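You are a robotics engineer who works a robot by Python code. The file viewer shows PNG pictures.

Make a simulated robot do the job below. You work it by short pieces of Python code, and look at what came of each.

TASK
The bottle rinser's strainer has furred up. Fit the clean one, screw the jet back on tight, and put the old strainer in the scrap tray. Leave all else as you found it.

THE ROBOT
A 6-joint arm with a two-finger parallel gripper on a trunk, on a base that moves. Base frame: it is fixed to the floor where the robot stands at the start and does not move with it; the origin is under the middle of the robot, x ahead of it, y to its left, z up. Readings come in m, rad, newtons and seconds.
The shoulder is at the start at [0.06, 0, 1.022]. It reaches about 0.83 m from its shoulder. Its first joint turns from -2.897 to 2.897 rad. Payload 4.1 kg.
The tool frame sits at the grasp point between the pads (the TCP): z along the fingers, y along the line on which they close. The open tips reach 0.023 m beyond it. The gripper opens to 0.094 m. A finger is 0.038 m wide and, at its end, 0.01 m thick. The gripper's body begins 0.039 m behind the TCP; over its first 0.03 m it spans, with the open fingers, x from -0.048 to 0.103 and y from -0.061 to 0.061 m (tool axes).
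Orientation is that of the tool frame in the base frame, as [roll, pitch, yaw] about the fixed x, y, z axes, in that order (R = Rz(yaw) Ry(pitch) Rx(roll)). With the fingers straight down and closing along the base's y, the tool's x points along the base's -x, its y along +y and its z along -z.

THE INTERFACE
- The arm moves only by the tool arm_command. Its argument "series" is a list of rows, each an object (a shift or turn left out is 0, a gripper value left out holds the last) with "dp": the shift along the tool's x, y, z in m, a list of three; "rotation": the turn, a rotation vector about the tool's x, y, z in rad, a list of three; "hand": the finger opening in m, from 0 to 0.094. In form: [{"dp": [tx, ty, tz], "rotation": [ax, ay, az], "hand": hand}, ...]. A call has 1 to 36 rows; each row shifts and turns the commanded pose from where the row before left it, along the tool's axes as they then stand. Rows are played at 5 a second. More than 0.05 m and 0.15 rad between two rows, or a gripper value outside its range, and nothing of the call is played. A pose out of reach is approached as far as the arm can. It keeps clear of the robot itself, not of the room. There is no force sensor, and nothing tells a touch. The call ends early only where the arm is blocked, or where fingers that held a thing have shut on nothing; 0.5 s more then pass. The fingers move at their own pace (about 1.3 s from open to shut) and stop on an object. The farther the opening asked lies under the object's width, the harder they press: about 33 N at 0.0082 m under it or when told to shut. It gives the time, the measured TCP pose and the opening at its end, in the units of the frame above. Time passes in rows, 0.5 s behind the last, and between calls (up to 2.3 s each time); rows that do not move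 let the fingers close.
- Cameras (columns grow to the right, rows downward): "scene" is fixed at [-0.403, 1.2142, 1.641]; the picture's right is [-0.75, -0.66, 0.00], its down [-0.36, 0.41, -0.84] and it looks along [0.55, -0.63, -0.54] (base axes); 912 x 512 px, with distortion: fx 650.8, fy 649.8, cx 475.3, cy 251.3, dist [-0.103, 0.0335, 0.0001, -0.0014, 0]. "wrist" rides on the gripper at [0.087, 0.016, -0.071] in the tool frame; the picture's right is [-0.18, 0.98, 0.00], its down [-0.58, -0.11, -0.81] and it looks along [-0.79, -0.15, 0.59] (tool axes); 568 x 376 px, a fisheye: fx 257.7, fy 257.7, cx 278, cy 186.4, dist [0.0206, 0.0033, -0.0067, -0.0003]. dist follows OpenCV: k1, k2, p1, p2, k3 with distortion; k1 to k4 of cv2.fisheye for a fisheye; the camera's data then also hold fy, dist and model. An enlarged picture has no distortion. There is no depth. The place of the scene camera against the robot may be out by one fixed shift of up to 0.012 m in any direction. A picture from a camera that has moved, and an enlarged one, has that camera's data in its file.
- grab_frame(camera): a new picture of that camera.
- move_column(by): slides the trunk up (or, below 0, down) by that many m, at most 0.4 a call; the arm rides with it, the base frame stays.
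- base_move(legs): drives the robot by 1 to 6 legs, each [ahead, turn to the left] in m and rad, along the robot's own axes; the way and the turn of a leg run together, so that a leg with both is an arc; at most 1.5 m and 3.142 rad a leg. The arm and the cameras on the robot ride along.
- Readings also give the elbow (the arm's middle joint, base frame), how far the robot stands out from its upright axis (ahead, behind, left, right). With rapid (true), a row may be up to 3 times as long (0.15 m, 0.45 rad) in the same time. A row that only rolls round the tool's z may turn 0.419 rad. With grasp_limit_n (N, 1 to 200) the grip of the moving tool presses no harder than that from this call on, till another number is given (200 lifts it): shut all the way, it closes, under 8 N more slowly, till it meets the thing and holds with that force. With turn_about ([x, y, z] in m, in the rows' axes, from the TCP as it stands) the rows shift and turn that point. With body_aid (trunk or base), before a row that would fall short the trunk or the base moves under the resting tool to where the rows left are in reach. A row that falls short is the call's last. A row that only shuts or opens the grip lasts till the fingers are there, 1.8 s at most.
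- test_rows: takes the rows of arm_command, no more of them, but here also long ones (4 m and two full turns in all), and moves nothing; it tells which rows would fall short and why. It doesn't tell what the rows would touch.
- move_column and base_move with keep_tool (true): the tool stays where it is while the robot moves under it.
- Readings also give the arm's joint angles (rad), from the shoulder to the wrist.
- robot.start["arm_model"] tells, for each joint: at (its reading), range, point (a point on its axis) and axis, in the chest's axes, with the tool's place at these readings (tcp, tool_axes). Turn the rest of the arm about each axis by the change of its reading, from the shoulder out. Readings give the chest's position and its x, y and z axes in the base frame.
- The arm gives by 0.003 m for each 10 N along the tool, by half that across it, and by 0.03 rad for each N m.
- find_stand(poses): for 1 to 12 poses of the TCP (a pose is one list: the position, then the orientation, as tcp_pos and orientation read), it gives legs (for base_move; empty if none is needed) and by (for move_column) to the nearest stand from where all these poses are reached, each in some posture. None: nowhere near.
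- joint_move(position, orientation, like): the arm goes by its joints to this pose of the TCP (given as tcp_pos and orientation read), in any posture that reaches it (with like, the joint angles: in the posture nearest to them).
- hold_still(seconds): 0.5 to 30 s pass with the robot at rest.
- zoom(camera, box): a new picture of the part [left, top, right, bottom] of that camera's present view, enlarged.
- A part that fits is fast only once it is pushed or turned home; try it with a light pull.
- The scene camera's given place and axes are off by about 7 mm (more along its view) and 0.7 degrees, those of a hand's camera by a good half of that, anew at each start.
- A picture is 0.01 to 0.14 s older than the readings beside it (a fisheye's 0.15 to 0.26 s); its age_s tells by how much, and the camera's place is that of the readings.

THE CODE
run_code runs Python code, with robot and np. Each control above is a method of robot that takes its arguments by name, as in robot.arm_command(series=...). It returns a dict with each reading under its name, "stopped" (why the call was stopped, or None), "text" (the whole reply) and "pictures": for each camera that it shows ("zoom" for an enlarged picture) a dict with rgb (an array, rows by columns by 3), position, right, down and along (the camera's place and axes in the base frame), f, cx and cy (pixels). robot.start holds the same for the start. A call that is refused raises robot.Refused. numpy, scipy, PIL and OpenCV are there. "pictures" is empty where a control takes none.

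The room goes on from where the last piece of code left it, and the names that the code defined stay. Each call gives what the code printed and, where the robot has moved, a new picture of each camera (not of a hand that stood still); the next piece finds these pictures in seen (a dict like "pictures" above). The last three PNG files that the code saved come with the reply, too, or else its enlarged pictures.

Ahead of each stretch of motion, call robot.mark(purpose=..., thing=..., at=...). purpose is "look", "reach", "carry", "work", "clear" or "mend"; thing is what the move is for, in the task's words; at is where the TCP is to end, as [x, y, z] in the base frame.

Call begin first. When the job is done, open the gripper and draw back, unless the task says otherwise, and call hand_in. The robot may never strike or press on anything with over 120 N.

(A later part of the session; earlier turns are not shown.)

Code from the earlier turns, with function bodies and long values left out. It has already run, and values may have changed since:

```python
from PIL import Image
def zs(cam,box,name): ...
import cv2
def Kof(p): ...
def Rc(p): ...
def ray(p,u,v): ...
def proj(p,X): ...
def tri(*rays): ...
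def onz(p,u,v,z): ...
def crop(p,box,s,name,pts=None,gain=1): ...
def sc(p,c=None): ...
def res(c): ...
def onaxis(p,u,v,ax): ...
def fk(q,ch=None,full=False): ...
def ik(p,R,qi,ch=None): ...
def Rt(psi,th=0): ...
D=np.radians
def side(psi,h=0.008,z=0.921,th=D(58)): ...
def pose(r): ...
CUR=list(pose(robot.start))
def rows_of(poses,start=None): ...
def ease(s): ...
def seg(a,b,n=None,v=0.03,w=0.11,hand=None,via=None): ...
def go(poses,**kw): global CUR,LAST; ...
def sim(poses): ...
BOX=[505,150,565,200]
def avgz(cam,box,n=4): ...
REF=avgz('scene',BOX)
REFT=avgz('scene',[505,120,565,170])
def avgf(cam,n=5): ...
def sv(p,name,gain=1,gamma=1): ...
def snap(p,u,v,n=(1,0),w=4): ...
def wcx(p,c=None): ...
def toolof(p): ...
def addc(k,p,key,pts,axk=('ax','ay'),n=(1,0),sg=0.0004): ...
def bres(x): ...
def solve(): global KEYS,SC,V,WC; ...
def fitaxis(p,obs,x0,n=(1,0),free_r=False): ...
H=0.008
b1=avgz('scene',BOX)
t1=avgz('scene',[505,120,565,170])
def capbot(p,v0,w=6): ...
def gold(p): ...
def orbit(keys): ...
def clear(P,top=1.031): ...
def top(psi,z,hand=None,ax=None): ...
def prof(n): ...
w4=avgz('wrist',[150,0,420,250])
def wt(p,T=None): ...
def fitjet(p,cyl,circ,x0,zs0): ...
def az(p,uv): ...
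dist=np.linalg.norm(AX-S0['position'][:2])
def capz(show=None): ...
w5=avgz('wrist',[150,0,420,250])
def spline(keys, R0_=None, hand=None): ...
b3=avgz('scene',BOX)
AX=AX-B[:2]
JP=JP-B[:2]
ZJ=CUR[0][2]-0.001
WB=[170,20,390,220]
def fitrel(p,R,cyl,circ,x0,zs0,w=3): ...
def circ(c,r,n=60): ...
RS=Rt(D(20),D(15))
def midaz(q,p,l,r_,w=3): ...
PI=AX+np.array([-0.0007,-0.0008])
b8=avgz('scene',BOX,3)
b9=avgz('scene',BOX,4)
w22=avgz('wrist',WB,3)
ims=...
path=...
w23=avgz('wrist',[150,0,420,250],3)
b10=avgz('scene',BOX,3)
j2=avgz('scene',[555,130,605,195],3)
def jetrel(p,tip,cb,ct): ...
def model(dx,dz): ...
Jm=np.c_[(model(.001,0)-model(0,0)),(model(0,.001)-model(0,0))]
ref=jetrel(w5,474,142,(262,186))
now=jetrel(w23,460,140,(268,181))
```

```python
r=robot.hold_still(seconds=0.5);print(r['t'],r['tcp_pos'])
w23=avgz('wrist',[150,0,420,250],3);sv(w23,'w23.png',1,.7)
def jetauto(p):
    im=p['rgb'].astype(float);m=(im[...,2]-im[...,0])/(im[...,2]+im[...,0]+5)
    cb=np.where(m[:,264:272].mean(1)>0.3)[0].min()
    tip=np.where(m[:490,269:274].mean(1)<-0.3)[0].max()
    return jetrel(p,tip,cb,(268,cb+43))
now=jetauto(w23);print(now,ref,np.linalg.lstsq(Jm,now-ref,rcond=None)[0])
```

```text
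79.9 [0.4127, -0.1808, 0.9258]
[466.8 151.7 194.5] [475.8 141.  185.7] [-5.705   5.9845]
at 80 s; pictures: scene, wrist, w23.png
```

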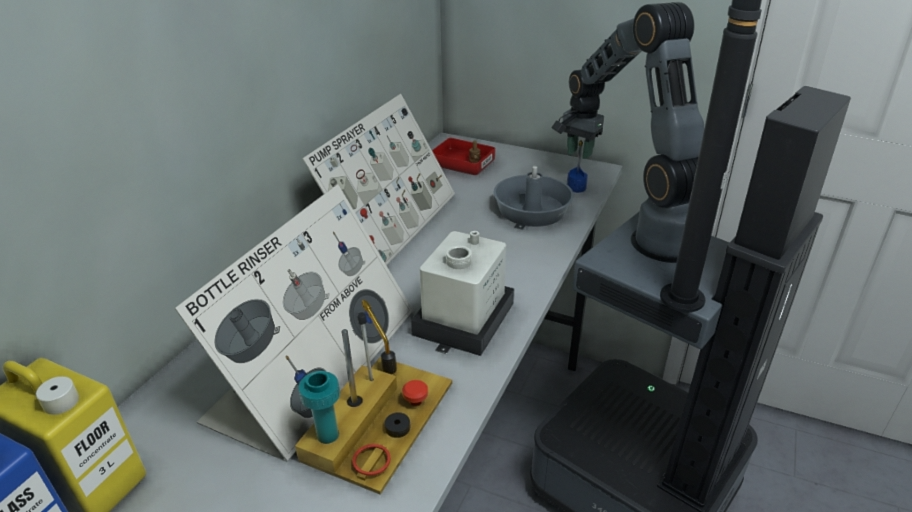

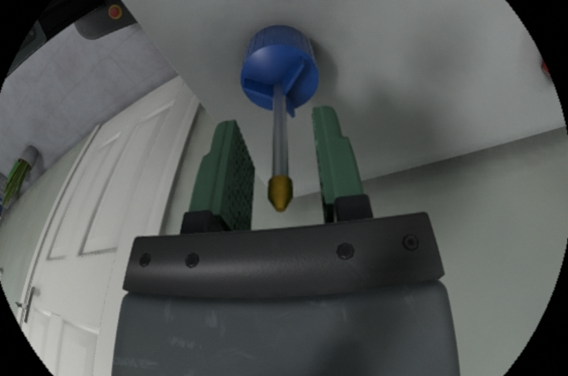

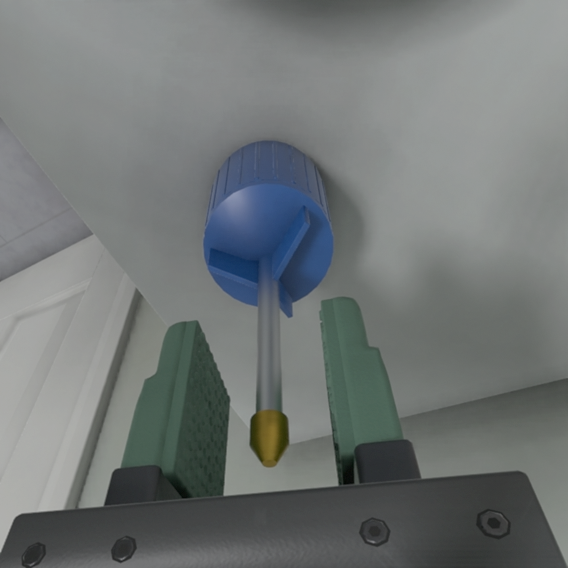

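```python
now=jetrel(w23,467,141,(268,184));dxz=np.linalg.lstsq(Jm,now-ref,rcond=None)[0]/1000;print(now,dxz)
assert abs(dxz[0])<0.002 and abs(dxz[1])<0.005
PJ=CUR[0]+CUR[1]@np.array([dxz[0],0,min(dxz[1],0.0025)])
r=go([(PJ,CUR[1],None),(PJ,CUR[1],0.0)])
w24=avgz('wrist',[150,0,420,250],3);sv(w24,'w24.png',1,.7)
path=spline([[0,*PJ,-86,0],[1,*PJ[:2],PJ[2]+.008,-86,0],[4,PJ[0],PJ[1]+.003,.99,-48,0],[8,.421,-.125,1.055,22,0],[13,.432,-.02,1.074,112,0],[15,*AX,1.066,144,0],[18,*AX,1.036,166,0],[20,*AX,1.029,166,0]])
print([round(float(np.linalg.norm(x['rotation'])),2) for x in rows_of(path)])
robot.mark(purpose='carry',thing='jet',at=[float(AX[0]),float(AX[1]),1.018])
if 0.007<r['opening']<0.014:
    try: r=go(path+[path[-1]]*2)
    except robot.Refused as e:
        print('refused',e); r=go(path+[path[-1]]*2,rapid=True)
w25=avgz('wrist',[150,0,420,250],3);sv(w25,'w25.png',1,.7)
h,b11=capz('b11.png');print(h)
```

```text
[466.8 140.  183.3] [-0.0006  0.0031]
t 81.0 stop None tcp [ 0.4144 -0.1812  0.9224] err [ 0.0009 -0.0002  0.0002] roterr [ 0.002  -0.0005 -0.0036] open 0.0099 q [0.475, 0.311, 0.0, 2.026, 0.003, 0.805, 1.025]
[0.0, 0.12, 0.26, 0.29, 0.28, 0.31, 0.32, 0.32, 0.31, 0.32, 0.32, 0.31, 0.3, 0.31, 0.25, 0.18, 0.14, 0.06, 0.0, 0.0]
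refused row 3 steps farther than a row can; nothing moved
t 85.5 stop None tcp [ 0.434  -0.0043  1.0279] err [ 0.     -0.001  -0.0011] roterr [-0.0001  0.0021 -0.0017] open 0.0099 q [0.01, 0.075, 0.0, 1.983, 0.002, 1.086, -2.904]
19.544686831406533
at 86 s; pictures: scene, wrist, w24.png, w25.png, b11.png
```

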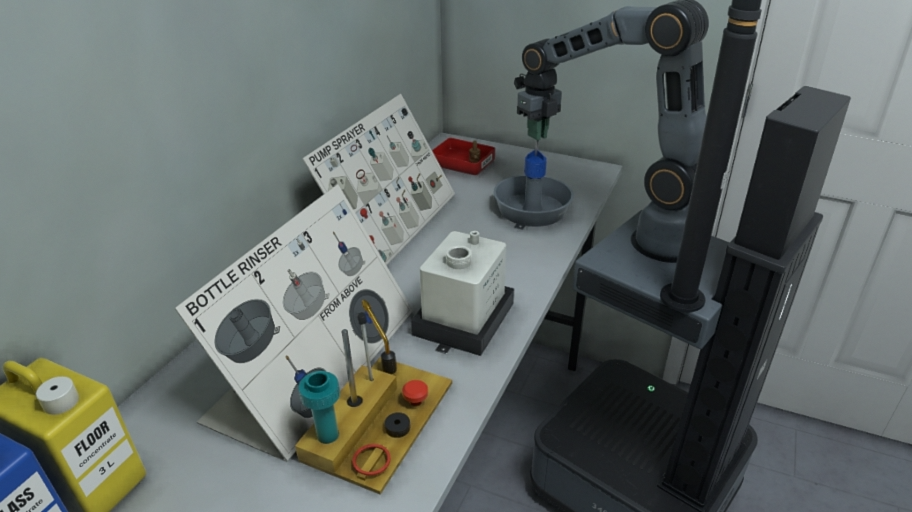

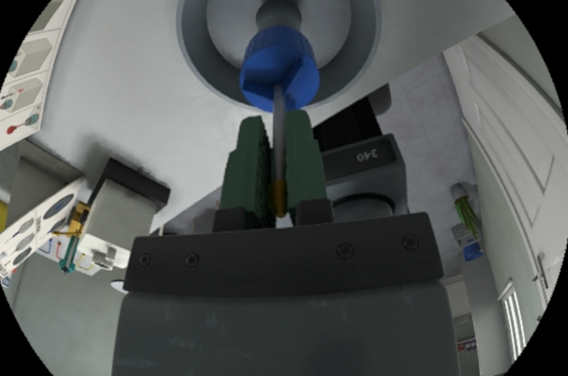

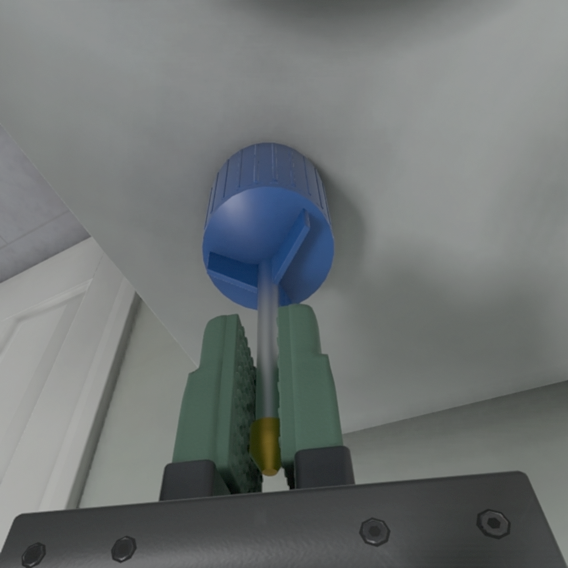

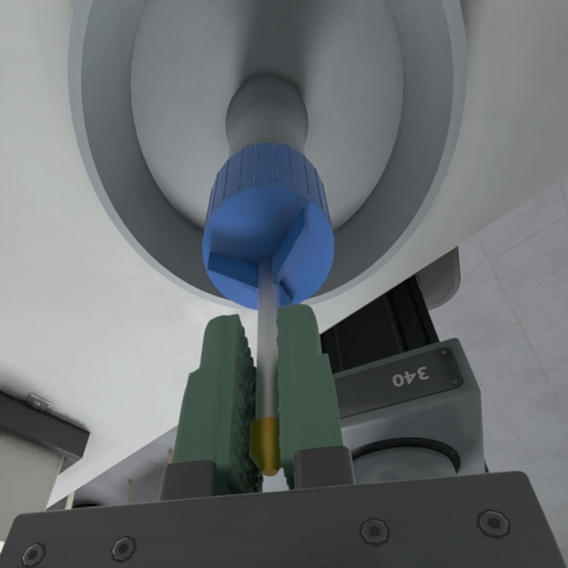

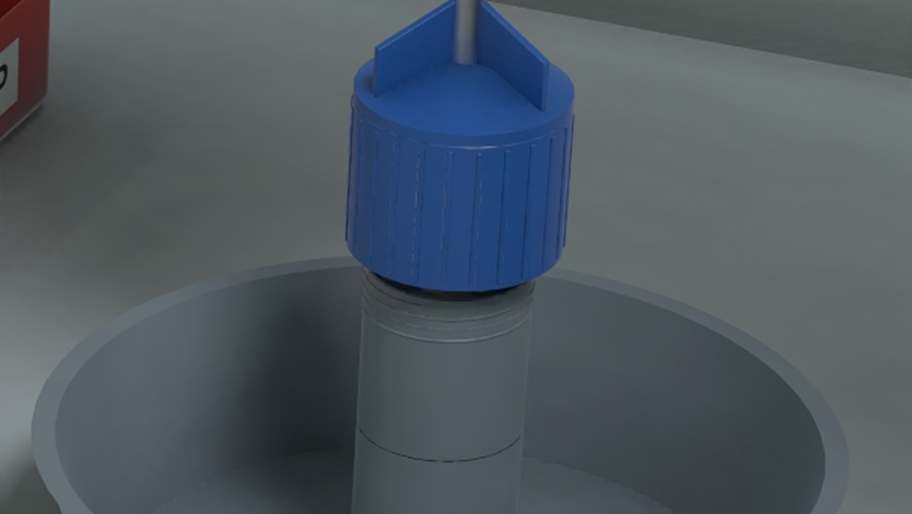

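```python
qs=sc(b11);qw=wt(w25)
o={}
for n,l,r_ in (('cap top',(354,88),(574,96)),('cap bot',(346,232),(567,238)),('col',(358,380),(526,385))):
    a,hh=midaz(qs,b11,l,r_);o['s'+n]=a*dist;print('scene',n,round((a+0.9595)*dist*1000,2),round(hh*dist*1000,2))
dw=np.linalg.norm(qw['position'][:2])
for n,l,r_ in (('cap',(210,195),(325,190)),('cap2',(203,240),(334,238)),('col',(226,130),(307,128)),('bowl',(68,70),(467,65))):
    a,hh=midaz(dict(qw,right=-qw['right']*[1,1,-1],down=-qw['down']*[1,1,-1],along=-qw['along']*[1,1,-1]),w25,l,r_);o['w'+n]=a*dw;print('wrist',n,round(a,4),round(a*dw*1000,2),round(np.sin(hh)*dw*1000,2))
print(fitrel(w25,CUR[1],[],[((68,70),(1,0),.1026,0),((467,65),(1,0),.1026,0),((84,175),(1,-.3),.1026,0),((453,170),(1,.3),.1026,0),((140,261),(1,-1),.1026,0),((395,259),(1,1),.1026,0),((200,295),(.3,-1),.1026,0),((340,292),(.4,1),.1026,0)],[0,0],[-.18],w=5))
```

```text
scene cap top -15.4 26.72
scene cap bot -15.64 27.03
scene col -14.77 20.99
wrist cap 0.1767 16.22 27.48
wrist cap2 0.1746 16.03 27.34
wrist col 0.1792 16.45 25.18
wrist bowl 0.177 16.25 80.6
(array([ 0.0026, -0.0005, -0.1786]), array([-0.21, -0.19,  0.19,  0.18,  0.64,  0.72, -5.22, -4.86]))
at 86 s; pictures: none, as the robot has not moved
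```

```python
A1=AX+np.array([0.0007,0.0001])
robot.mark(purpose='work',thing='jet',at=[float(A1[0]),float(A1[1]),1.0168])
r=go([top(166,z,None,A1) for z in (1.027,1.024,1.021,1.0185,1.0168,1.0168)])
h,b12=capz('b12.png');print(h)
w26=avgz('wrist',[150,0,420,250],3);sv(w26,'w26.png',1,.7)
```

```text
t 86.8 stop None tcp [ 0.4349 -0.0028  1.0182] err [0.0002 0.0004 0.0014] roterr [-0.0001  0.0021 -0.0017] open 0.0099 q [0.01, 0.089, 0.0, 1.997, 0.0, 1.058, -2.904]
9.142096471975837
at 87 s; pictures: scene, wrist, b12.png, w26.png
```

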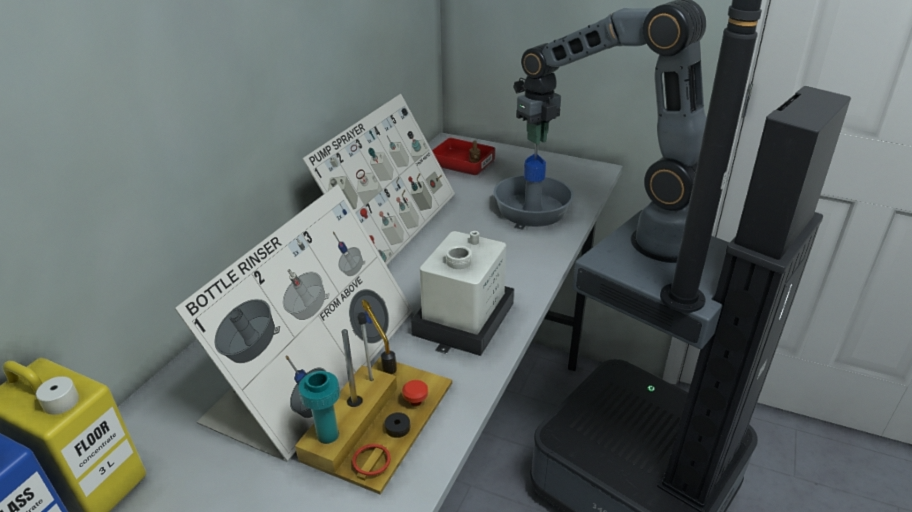

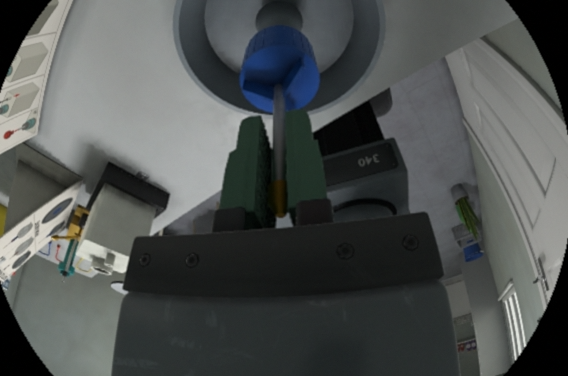

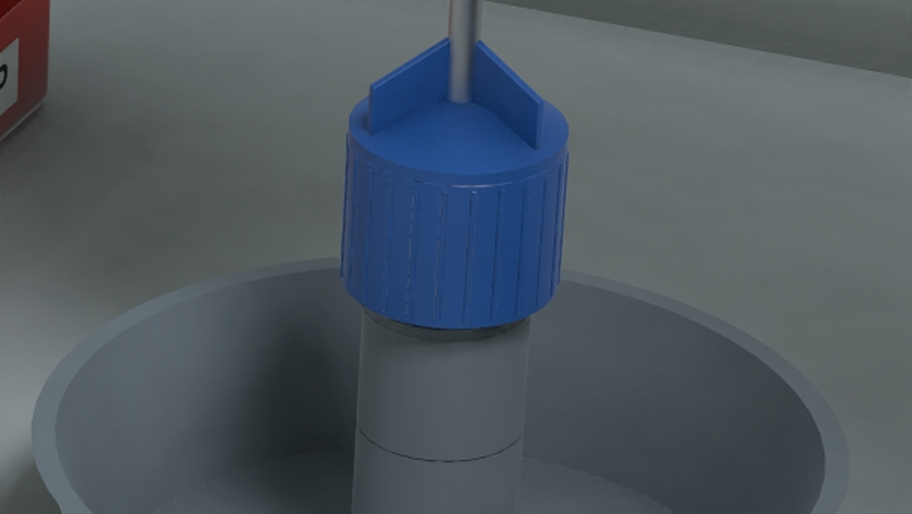

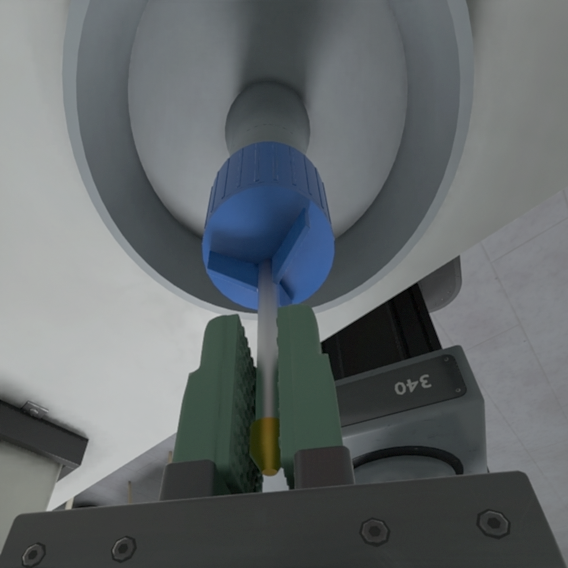

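```python
A2=AX+np.array([0.0004,0.0001])
robot.mark(purpose='work',thing='jet',at=[float(A2[0]),float(A2[1]),1.0145])
r=go([top(166-332*s,1.0168-0.0023*s,None,A2) for s in prof(20)])
h,b13=capz('b13.png');print(h)
w27=avgz('wrist',[150,0,420,250],3);sv(w27,'w27.png',1,.7)
```

```text
t 91.2 stop None tcp [ 0.4342 -0.0033  1.0164] err [-0.0002 -0.0001  0.0019] roterr [ 0.0015  0.0004 -0.0003] open 0.0099 q [0.01, 0.089, 0.0, 2.004, 0.002, 1.047, 2.887]
6.262896643758231
at 91 s; pictures: scene, wrist, b13.png, w27.png
```

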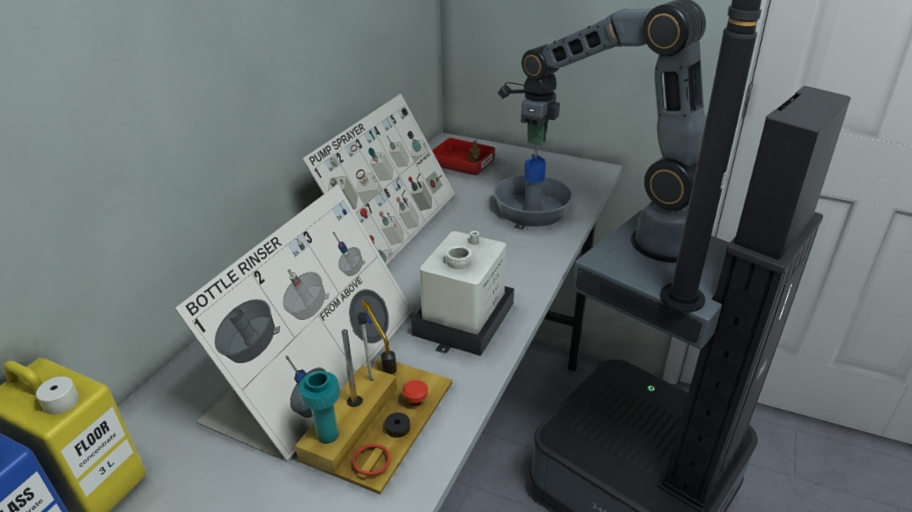

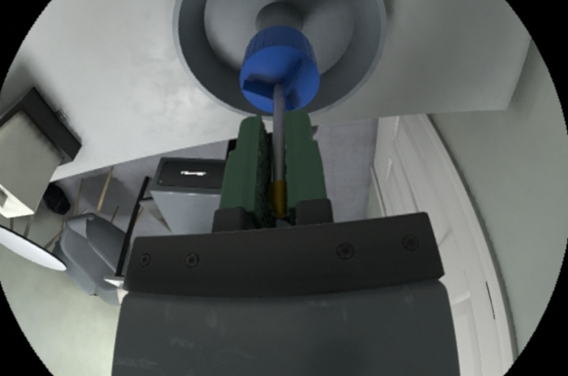

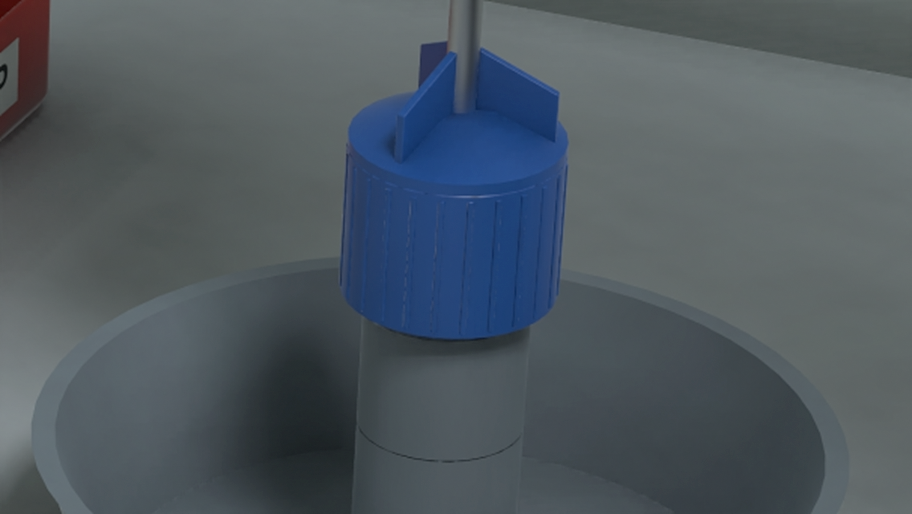

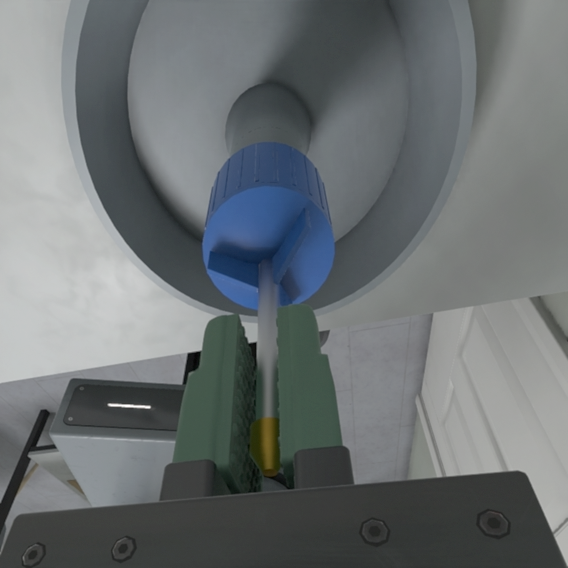

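```python
robot.mark(purpose='work',thing='jet',at=[float(A2[0]),float(A2[1]),1.0095])
ps=-166
for k,z in enumerate((1.0156,1.0128)):
    r=go([top(ps,z,0.022,A2)]+[top(ps+(167.5-ps)*s,z,None,A2) for s in prof(17)]+[top(167.5,z,0.0,A2)])
    if r['stopped'] or not 0.007<r['opening']<0.014: break
    r=go([top(167.5-335.5*s,z-0.0033*s,None,A2) for s in prof(19)]);ps=-168
    hn,b14=capz('b14.png');print('rise',hn)
    if r['stopped'] or h-hn<2.3: break
    h=hn
w28=avgz('wrist',[150,0,420,250],3);sv(w28,'w28.png',1,.7)
```

```text
t 96.1 stop None tcp [ 0.4345 -0.0032  1.016 ] err [0.0001 0.     0.0004] roterr [ 0.0001  0.0031 -0.0008] open 0.0096 q [0.009, 0.094, 0.0, 2.0, 0.0, 1.051, -2.932]
t 100.3 stop None tcp [ 0.4346 -0.0038  1.013 ] err [ 0.0002 -0.0006  0.0007] roterr [ 0.0003  0.0062 -0.0014] open 0.0096 q [0.01, 0.098, 0.0, 2.005, 0.0, 1.042, 2.922]
rise 3.5034495311649927
t 105.4 stop None tcp [ 0.4339 -0.0039  1.0121] err [-0.0005 -0.0007 -0.0007] roterr [-0.0049 -0.001   0.0052] open 0.0101 q [0.01, 0.093, 0.0, 2.007, -0.003, 1.044, -2.936]
t 109.6 stop None tcp [ 0.4342 -0.0033  1.0109] err [-0.0002 -0.0001  0.0014] roterr [-0.0011 -0.0023 -0.0024] open 0.01 q [0.009, 0.096, 0.0, 2.012, -0.002, 1.031, 2.925]
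rise 0.6971550147492067
at 110 s; pictures: scene, wrist, b14.png, w28.png
```

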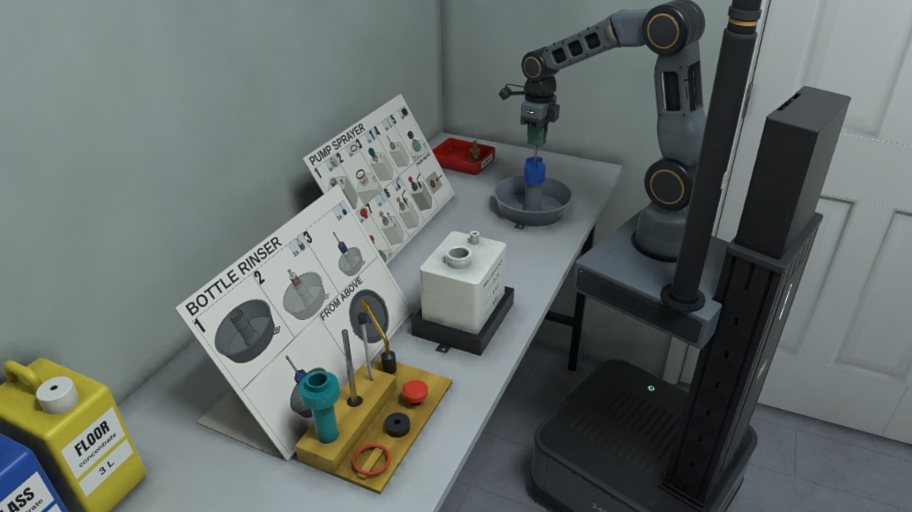

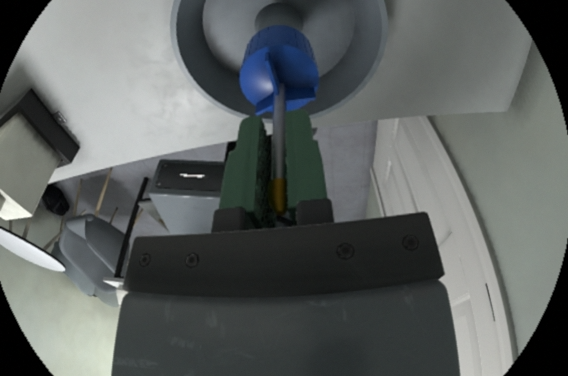

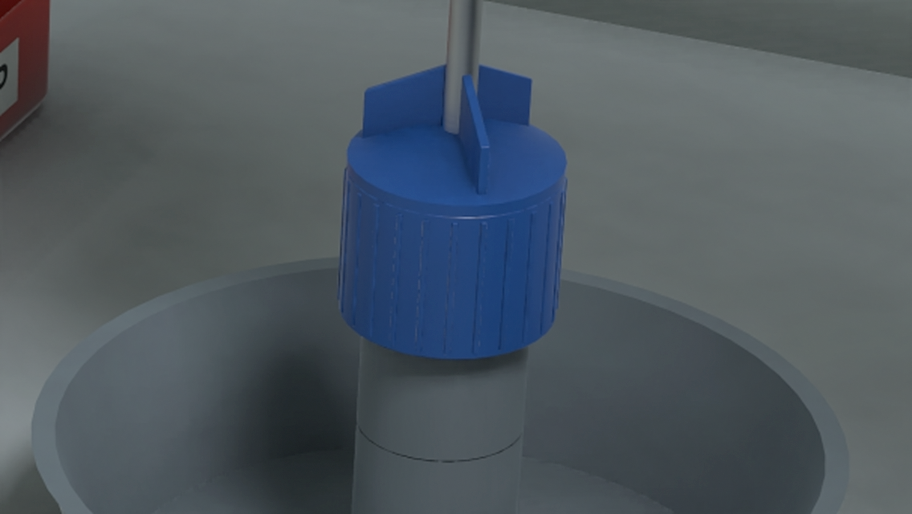

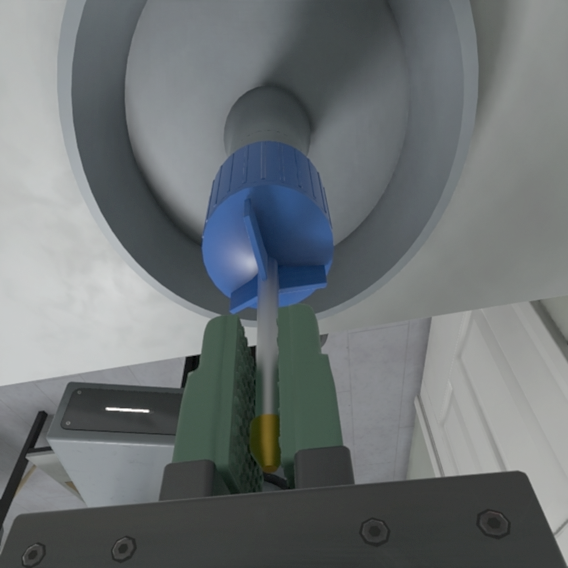

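```python
AX=A2.copy()
path=[top(-168,1.011,0.035)]+[top(-168+256*s,1.011,0.035+0.025*s) for s in prof(14)]
path+=orbit([[0,88,0,0,1.011,.06],[5,118,26,.007,1.016,.078],[9,136,50,.014,.998,.078],[12,146,58,.012,.945,.078],[15,148,58,.008,.9185,.078]])
path+=[path[-1]]
print([round(float(np.linalg.norm(x['rotation'])),2) for x in rows_of(path)],min(clear(P) for P in path))
turn=[side(D(148-105*i/20),h=H,z=.918) for i in range(1,21)]
t=robot.test_rows(series=rows_of(path[1::2]+turn[1::2]))['text'];print(t)
if 'every row' in t:
    robot.mark(purpose='reach',thing='jet',at=[float(x) for x in path[-1][0]])
    r=go(path)
w29=avgz('wrist',[150,0,420,250],3);sv(w29,'w29.png',1,.7)
h,b15=capz('b15.png');print(h)
```

```text
[0.0, 0.14, 0.29, 0.36, 0.36, 0.36, 0.36, 0.36, 0.36, 0.36, 0.36, 0.36, 0.36, 0.29, 0.14, 0.14, 0.14, 0.14, 0.14, 0.13, 0.14, 0.14, 0.13, 0.11, 0.1, 0.08, 0.04, 0.02, 0.01, 0.0, 0.0] 0.0108
every row is in reach
t 115.9 stop None tcp [ 0.4405 -0.0072  0.9184] err [-0.0006  0.0003 -0.0001] roterr [0.0012 0.0013 0.002 ] open 0.0787 q [0.169, 0.787, 0.0, 1.543, 0.335, 1.782, -2.857]
0.7041878467687335
at 116 s; pictures: scene, wrist, w29.png, b15.png
```

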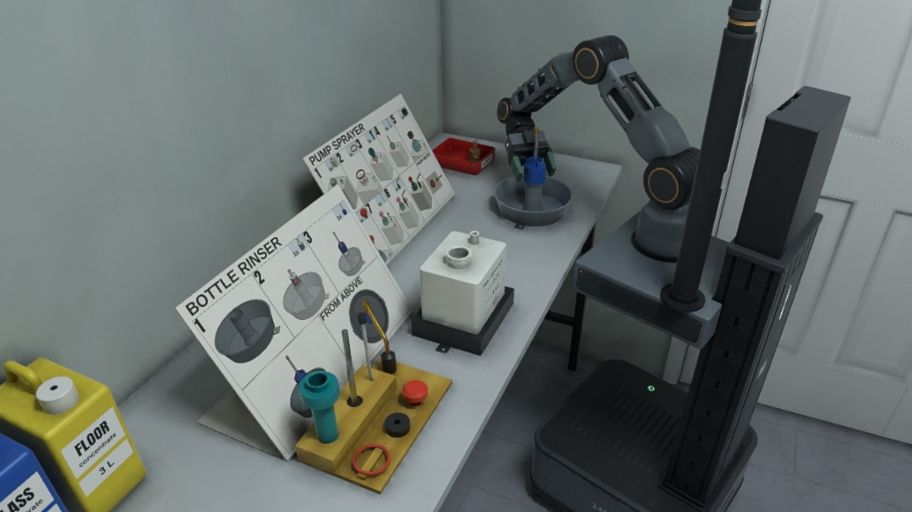

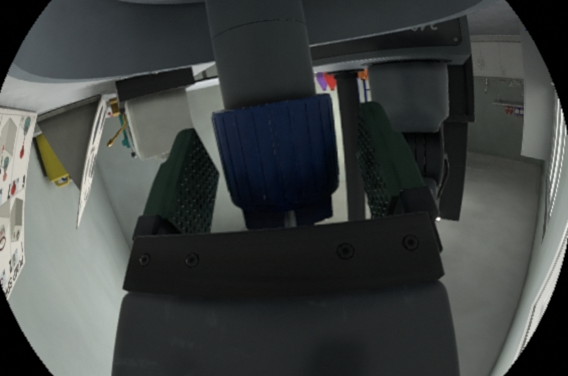

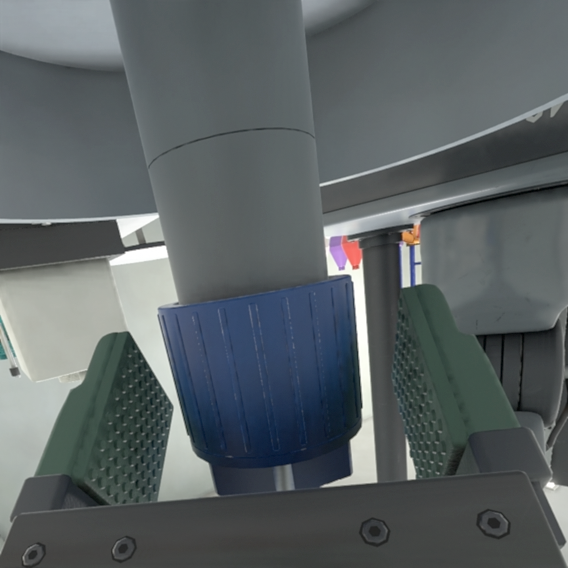

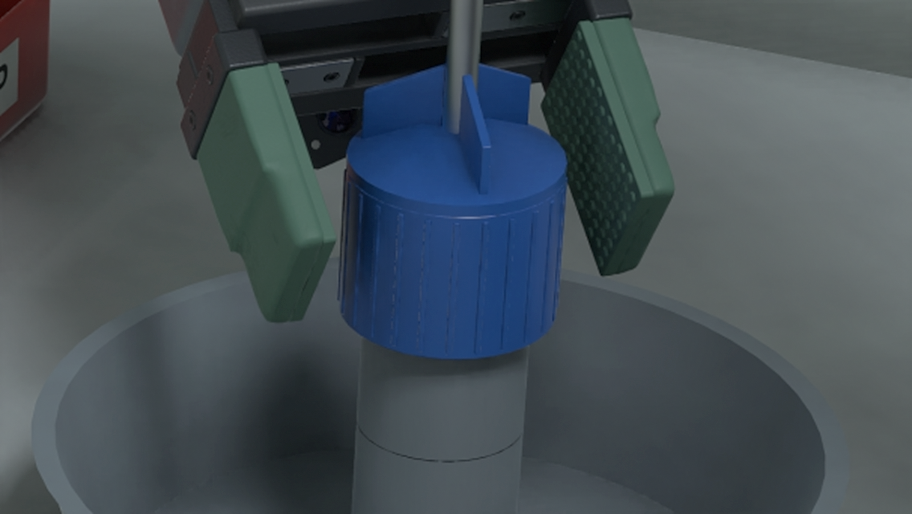

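```python
AX=AX+(CUR[1]@np.array([0,-0.0004,0]))[:2]
G=side(D(148),h=H,z=.9178)
r=go([(G[0],G[1],None),(G[0],G[1],0.0)])
w30=avgz('wrist',[150,0,420,250],3);sv(w30,'w30.png',1,.7)
path=[side(D(148-75*ease(i/14)),h=H,z=.9178-0.0007*ease(i/14)) for i in range(1,15)]
robot.mark(purpose='work',thing='jet',at=[float(x) for x in side(D(55),h=H,z=.917)[0]])
if 0.045<r['opening']<0.058: r=go(path+[path[-1]])
w31=avgz('wrist',[150,0,420,250],3);sv(w31,'w31.png',1,.7)
h,b16=capz('b16.png');print(h)
```

```text
t 117.3 stop None tcp [ 0.4406 -0.0069  0.9185] err [-0.0008  0.0002  0.0007] roterr [0.0012 0.0013 0.002 ] open 0.0531 q [0.169, 0.787, 0.0, 1.541, 0.335, 1.78, -2.857]
t 120.5 stop None tcp [ 0.4331 -0.0104  0.9179] err [0.0009 0.0002 0.0008] roterr [ 0.0054 -0.0019  0.011 ] open 0.0531 q [0.44, 0.452, 0.0, 2.178, 1.154, 1.166, -2.588]
0.05578271757744613
at 120 s; pictures: scene, wrist, w30.png, w31.png, b16.png
```

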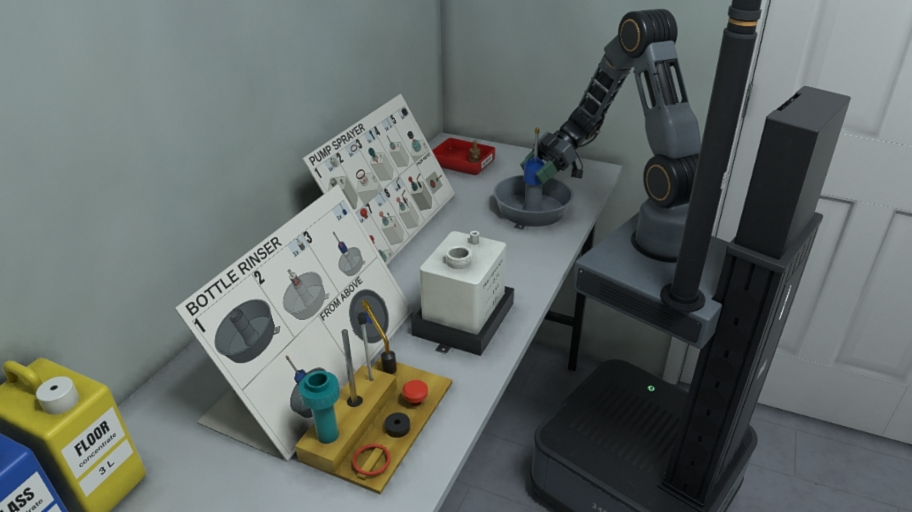

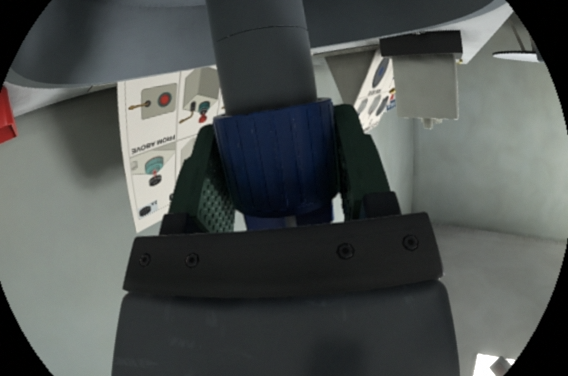

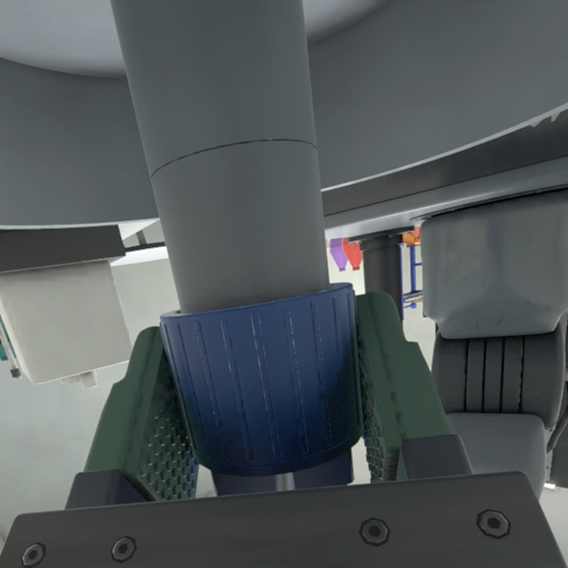

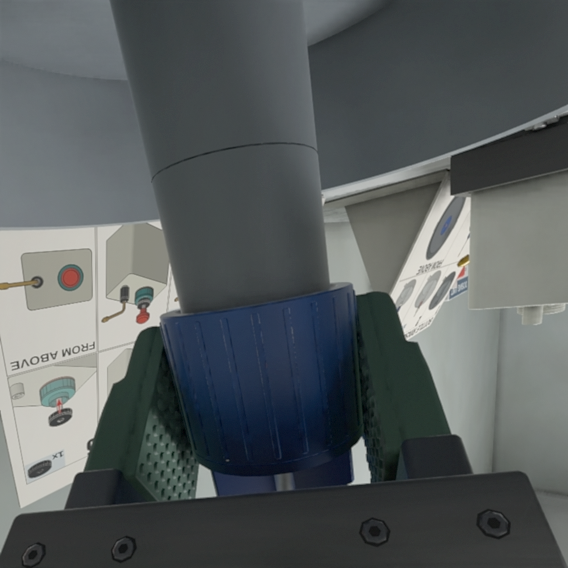

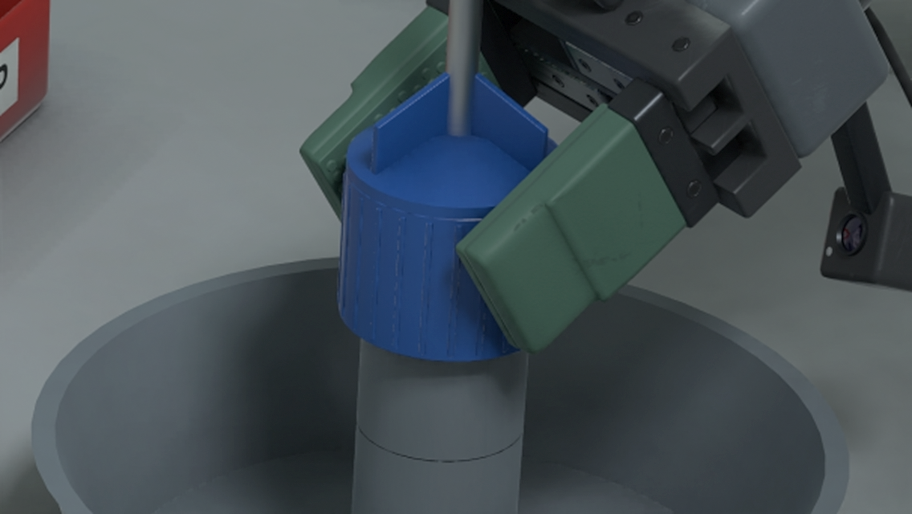

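```python
def fin(p,uv,w=7):
    u,v=snap(p,*uv,w=w);o,d=ray(sc(p),u,v);a=np.arctan2(d[1],d[0]);off=(a+0.9595)*dist*1000+14.77
    return round(u,1),round(off,2),round(np.degrees(np.arcsin(np.clip(off/25.5,-1,1))),1)
print(fin(b16,(373,133),4))
path=[side(D(a),h=H,z=.9171) for a in (70.5,68,65.5,64,64)]
r=go(path)
w32=avgz('wrist',[150,0,420,250],3);sv(w32,'w32.png',1,.7)
h,b17=capz('b17.png');print(h,fin(b17,(369,129)))
```

```text
(np.float64(372.9), np.float64(20.69), np.float64(54.2))
t 121.5 stop None tcp [ 0.4315 -0.0095  0.9182] err [0.0004 0.0006 0.0011] roterr [ 0.0026 -0.0009  0.0161] open 0.0531 q [0.445, 0.405, 0.0, 2.269, 1.292, 1.086, -2.606]
-0.034865238796366604 (np.float64(369.7), np.float64(21.53), np.float64(57.6))
at 122 s; pictures: scene, wrist, w32.png, b17.png
```

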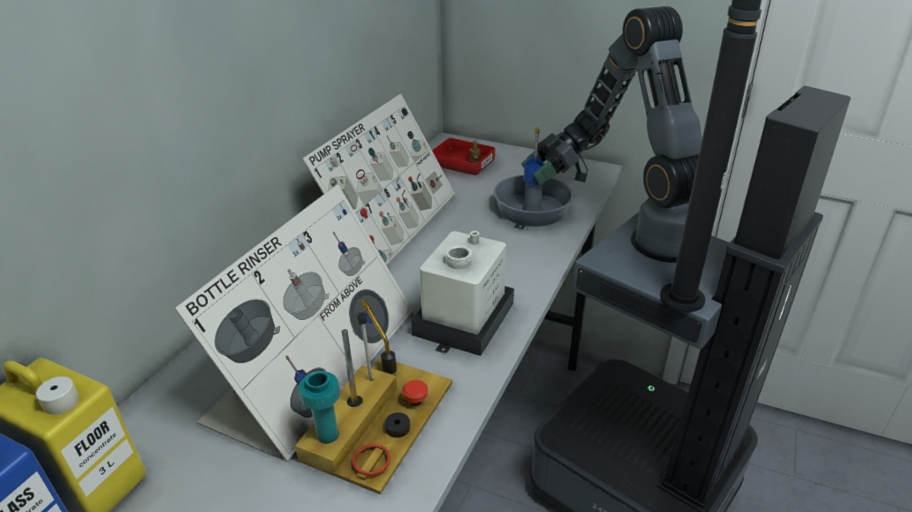

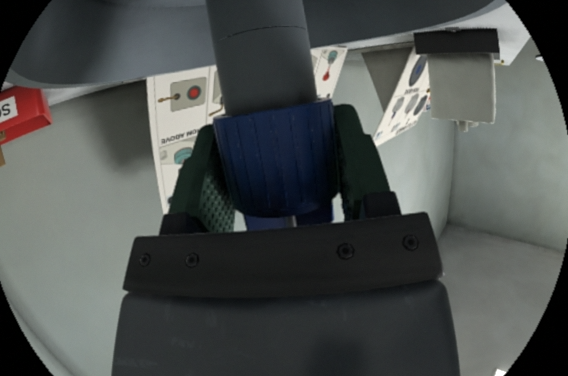

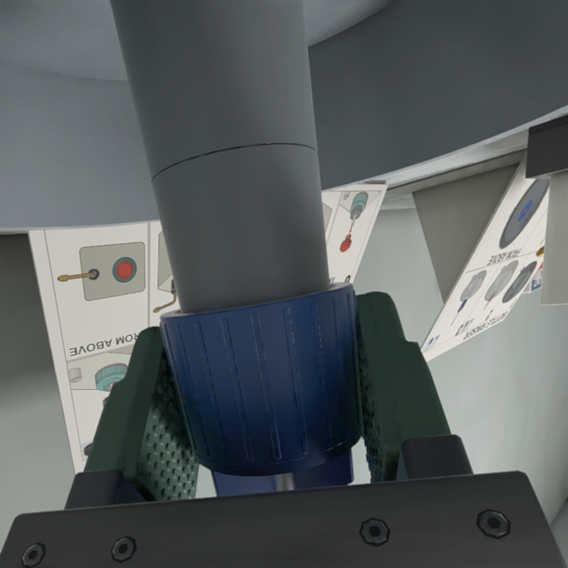

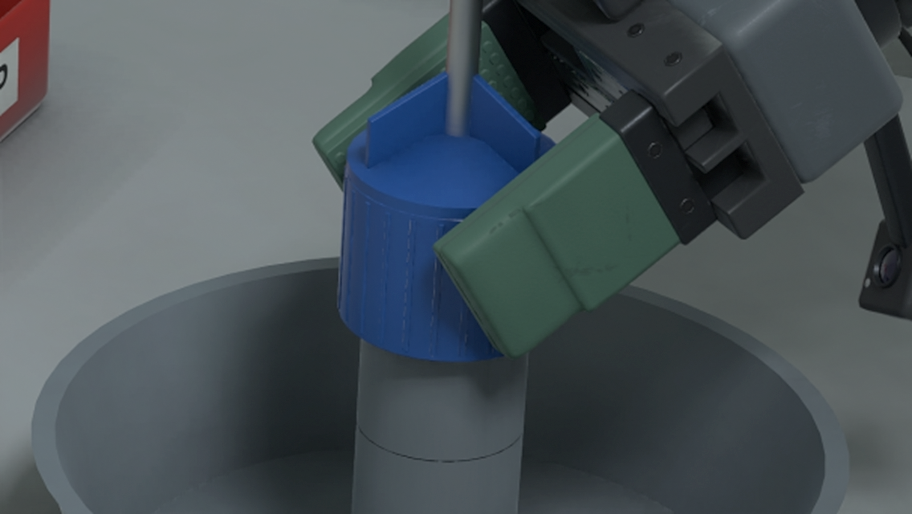

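```python
path=[side(D(a),h=H,z=.917) for a in (61.5,59,56.5,54,54)]
r=go(path)
w33=avgz('wrist',[150,0,420,250],3);sv(w33,'w33.png',1,.7)
h,b18=capz('b18.png');print(h)
```

```text
t 122.8 stop None tcp [ 0.4305 -0.0092  0.9169] err [ 0.0006  0.0002 -0.0001] roterr [ 0.0028 -0.0024  0.0246] open 0.0531 q [0.436, 0.353, 0.0, 2.361, 1.466, 1.002, -2.637]
-0.0627580060273969
at 123 s; pictures: scene, wrist, w33.png, b18.png
```

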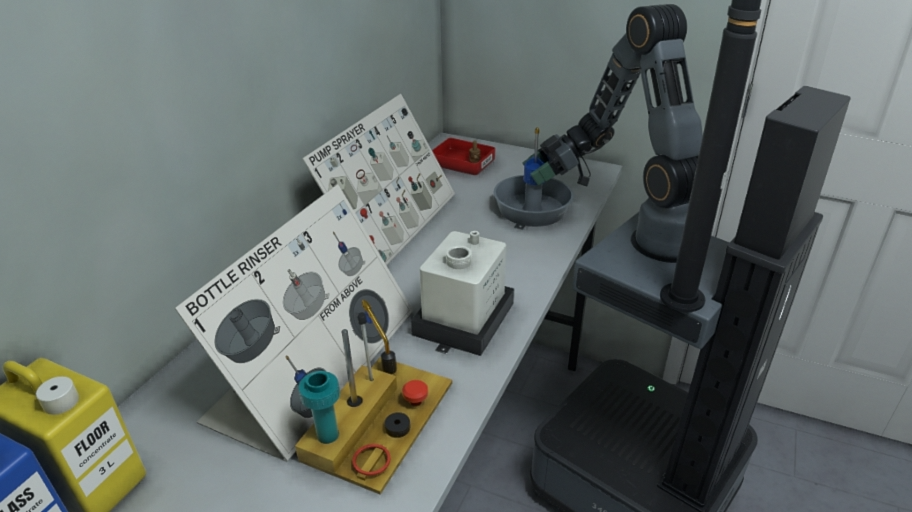

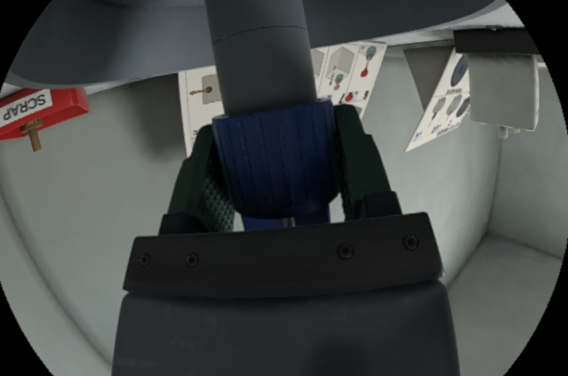

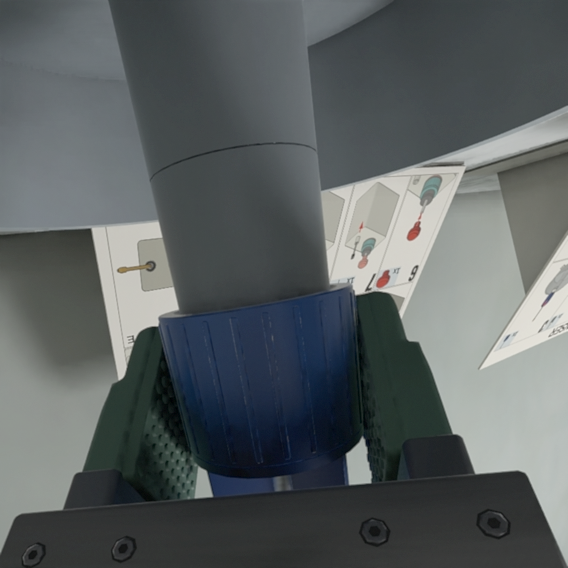

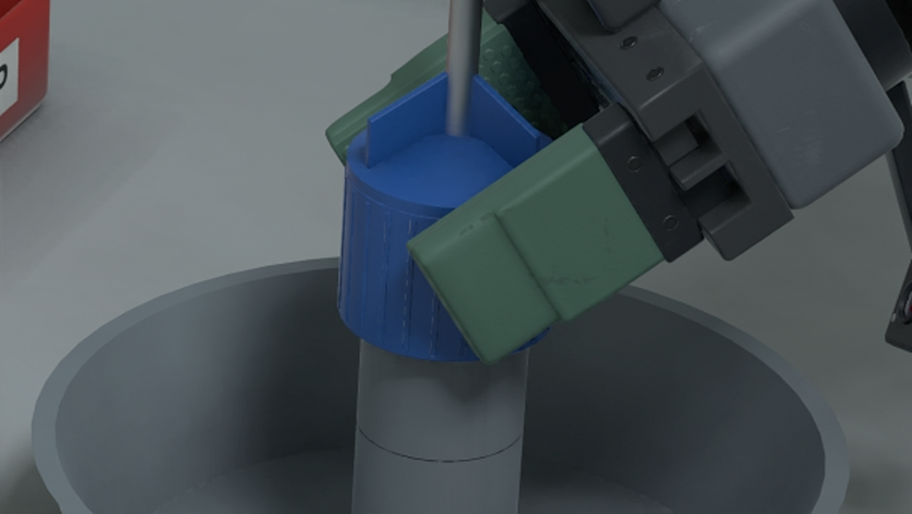

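```python
t3=avgz('scene',[505,120,565,170],8);print(gold(t3),gold(REFT),gold(t1))
def nb_(p): return np.mean([snap(p,u,141,n=(0,1),w=6)[1] for u in (468,473,478,483)]),np.mean([snap(p,u,75,n=(0,1),w=5)[1] for u in (477,480,483)])
print(nb_(t3),nb_(REFT),nb_(t1))
b19=avgz('scene',BOX,8);print(capbot(b19,360),capbot(REF,360),capbot(b1,358),fin(b19,(369,129)),fin(b17,(369,129)))
sv(t3,'t3.png',1,.8)
```

```text
(np.float64(477.60085136484236), np.float64(111.45153054081318), np.float64(2408.418925576535)) (np.float64(477.59513563027383), np.float64(111.39616890793036), np.float64(2415.832869803792)) (np.float64(478.098700906494), np.float64(108.87337876333436), np.float64(2441.032663714237))
(np.float64(141.24999999999997), np.float64(78.13333333333328)) (np.float64(141.24999999999997), np.float64(78.09999999999997)) (np.float64(138.725), np.float64(77.8333333333333))
360.625 360.45 358.15 (np.float64(366.8), np.float64(22.23), np.float64(60.7)) (np.float64(369.7), np.float64(21.53), np.float64(57.6))
at 123 s; pictures: t3.png
```

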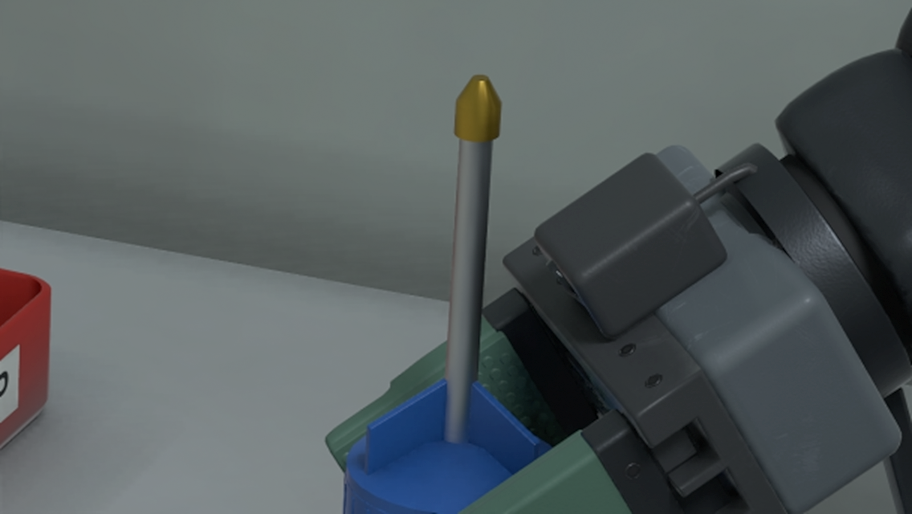

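```python
P=side(D(55.4),h=H,z=.9195)
robot.mark(purpose='work',thing='jet',at=[float(x) for x in P[0]])
r=go([P,P,P])
t4=avgz('scene',[505,120,565,170],4);g=gold(t4);print('lift mm',(gold(REFT)[1]-g[1])*0.247)
if abs(gold(REFT)[1]-g[1])<1.2:
    E=(P[0]-0.14*P[1][:,2]+[0,0,0.025],P[1])
    robot.mark(purpose='clear',thing='jet',at=[float(x) for x in E[0]])
    r=go([(P[0],P[1],0.094)]+seg(P,E,n=8)+[E])
t5=avgz('scene',[505,120,565,170],4);print(gold(t5),capz('f1.png')[0])
f2=avgz('scene',[420,115,590,235],3);sv(f2,'f2.png',1,.8)
```

```text
t 123.5 stop None tcp [ 0.4305 -0.0092  0.9169] err [ 0.0005  0.0003 -0.0026] roterr [ 0.0029 -0.0024  0.0002] open 0.0531 q [0.436, 0.353, 0.0, 2.361, 1.466, 1.002, -2.637]
lift mm 0.0014022303570443598
t 126.5 stop None tcp [ 0.3622 -0.1078  1.0183] err [-0.0004 -0.0006 -0.0004] roterr [-0.0019  0.003  -0.0011] open 0.0938 q [0.819, 0.07, 0.0, 2.309, 1.028, 1.307, -2.365]
(np.float64(477.5855152680081), np.float64(111.40431995715595), np.float64(2409.0704388404915)) -0.013945999487785521
at 126 s; pictures: scene, wrist, f1.png, f2.png
```

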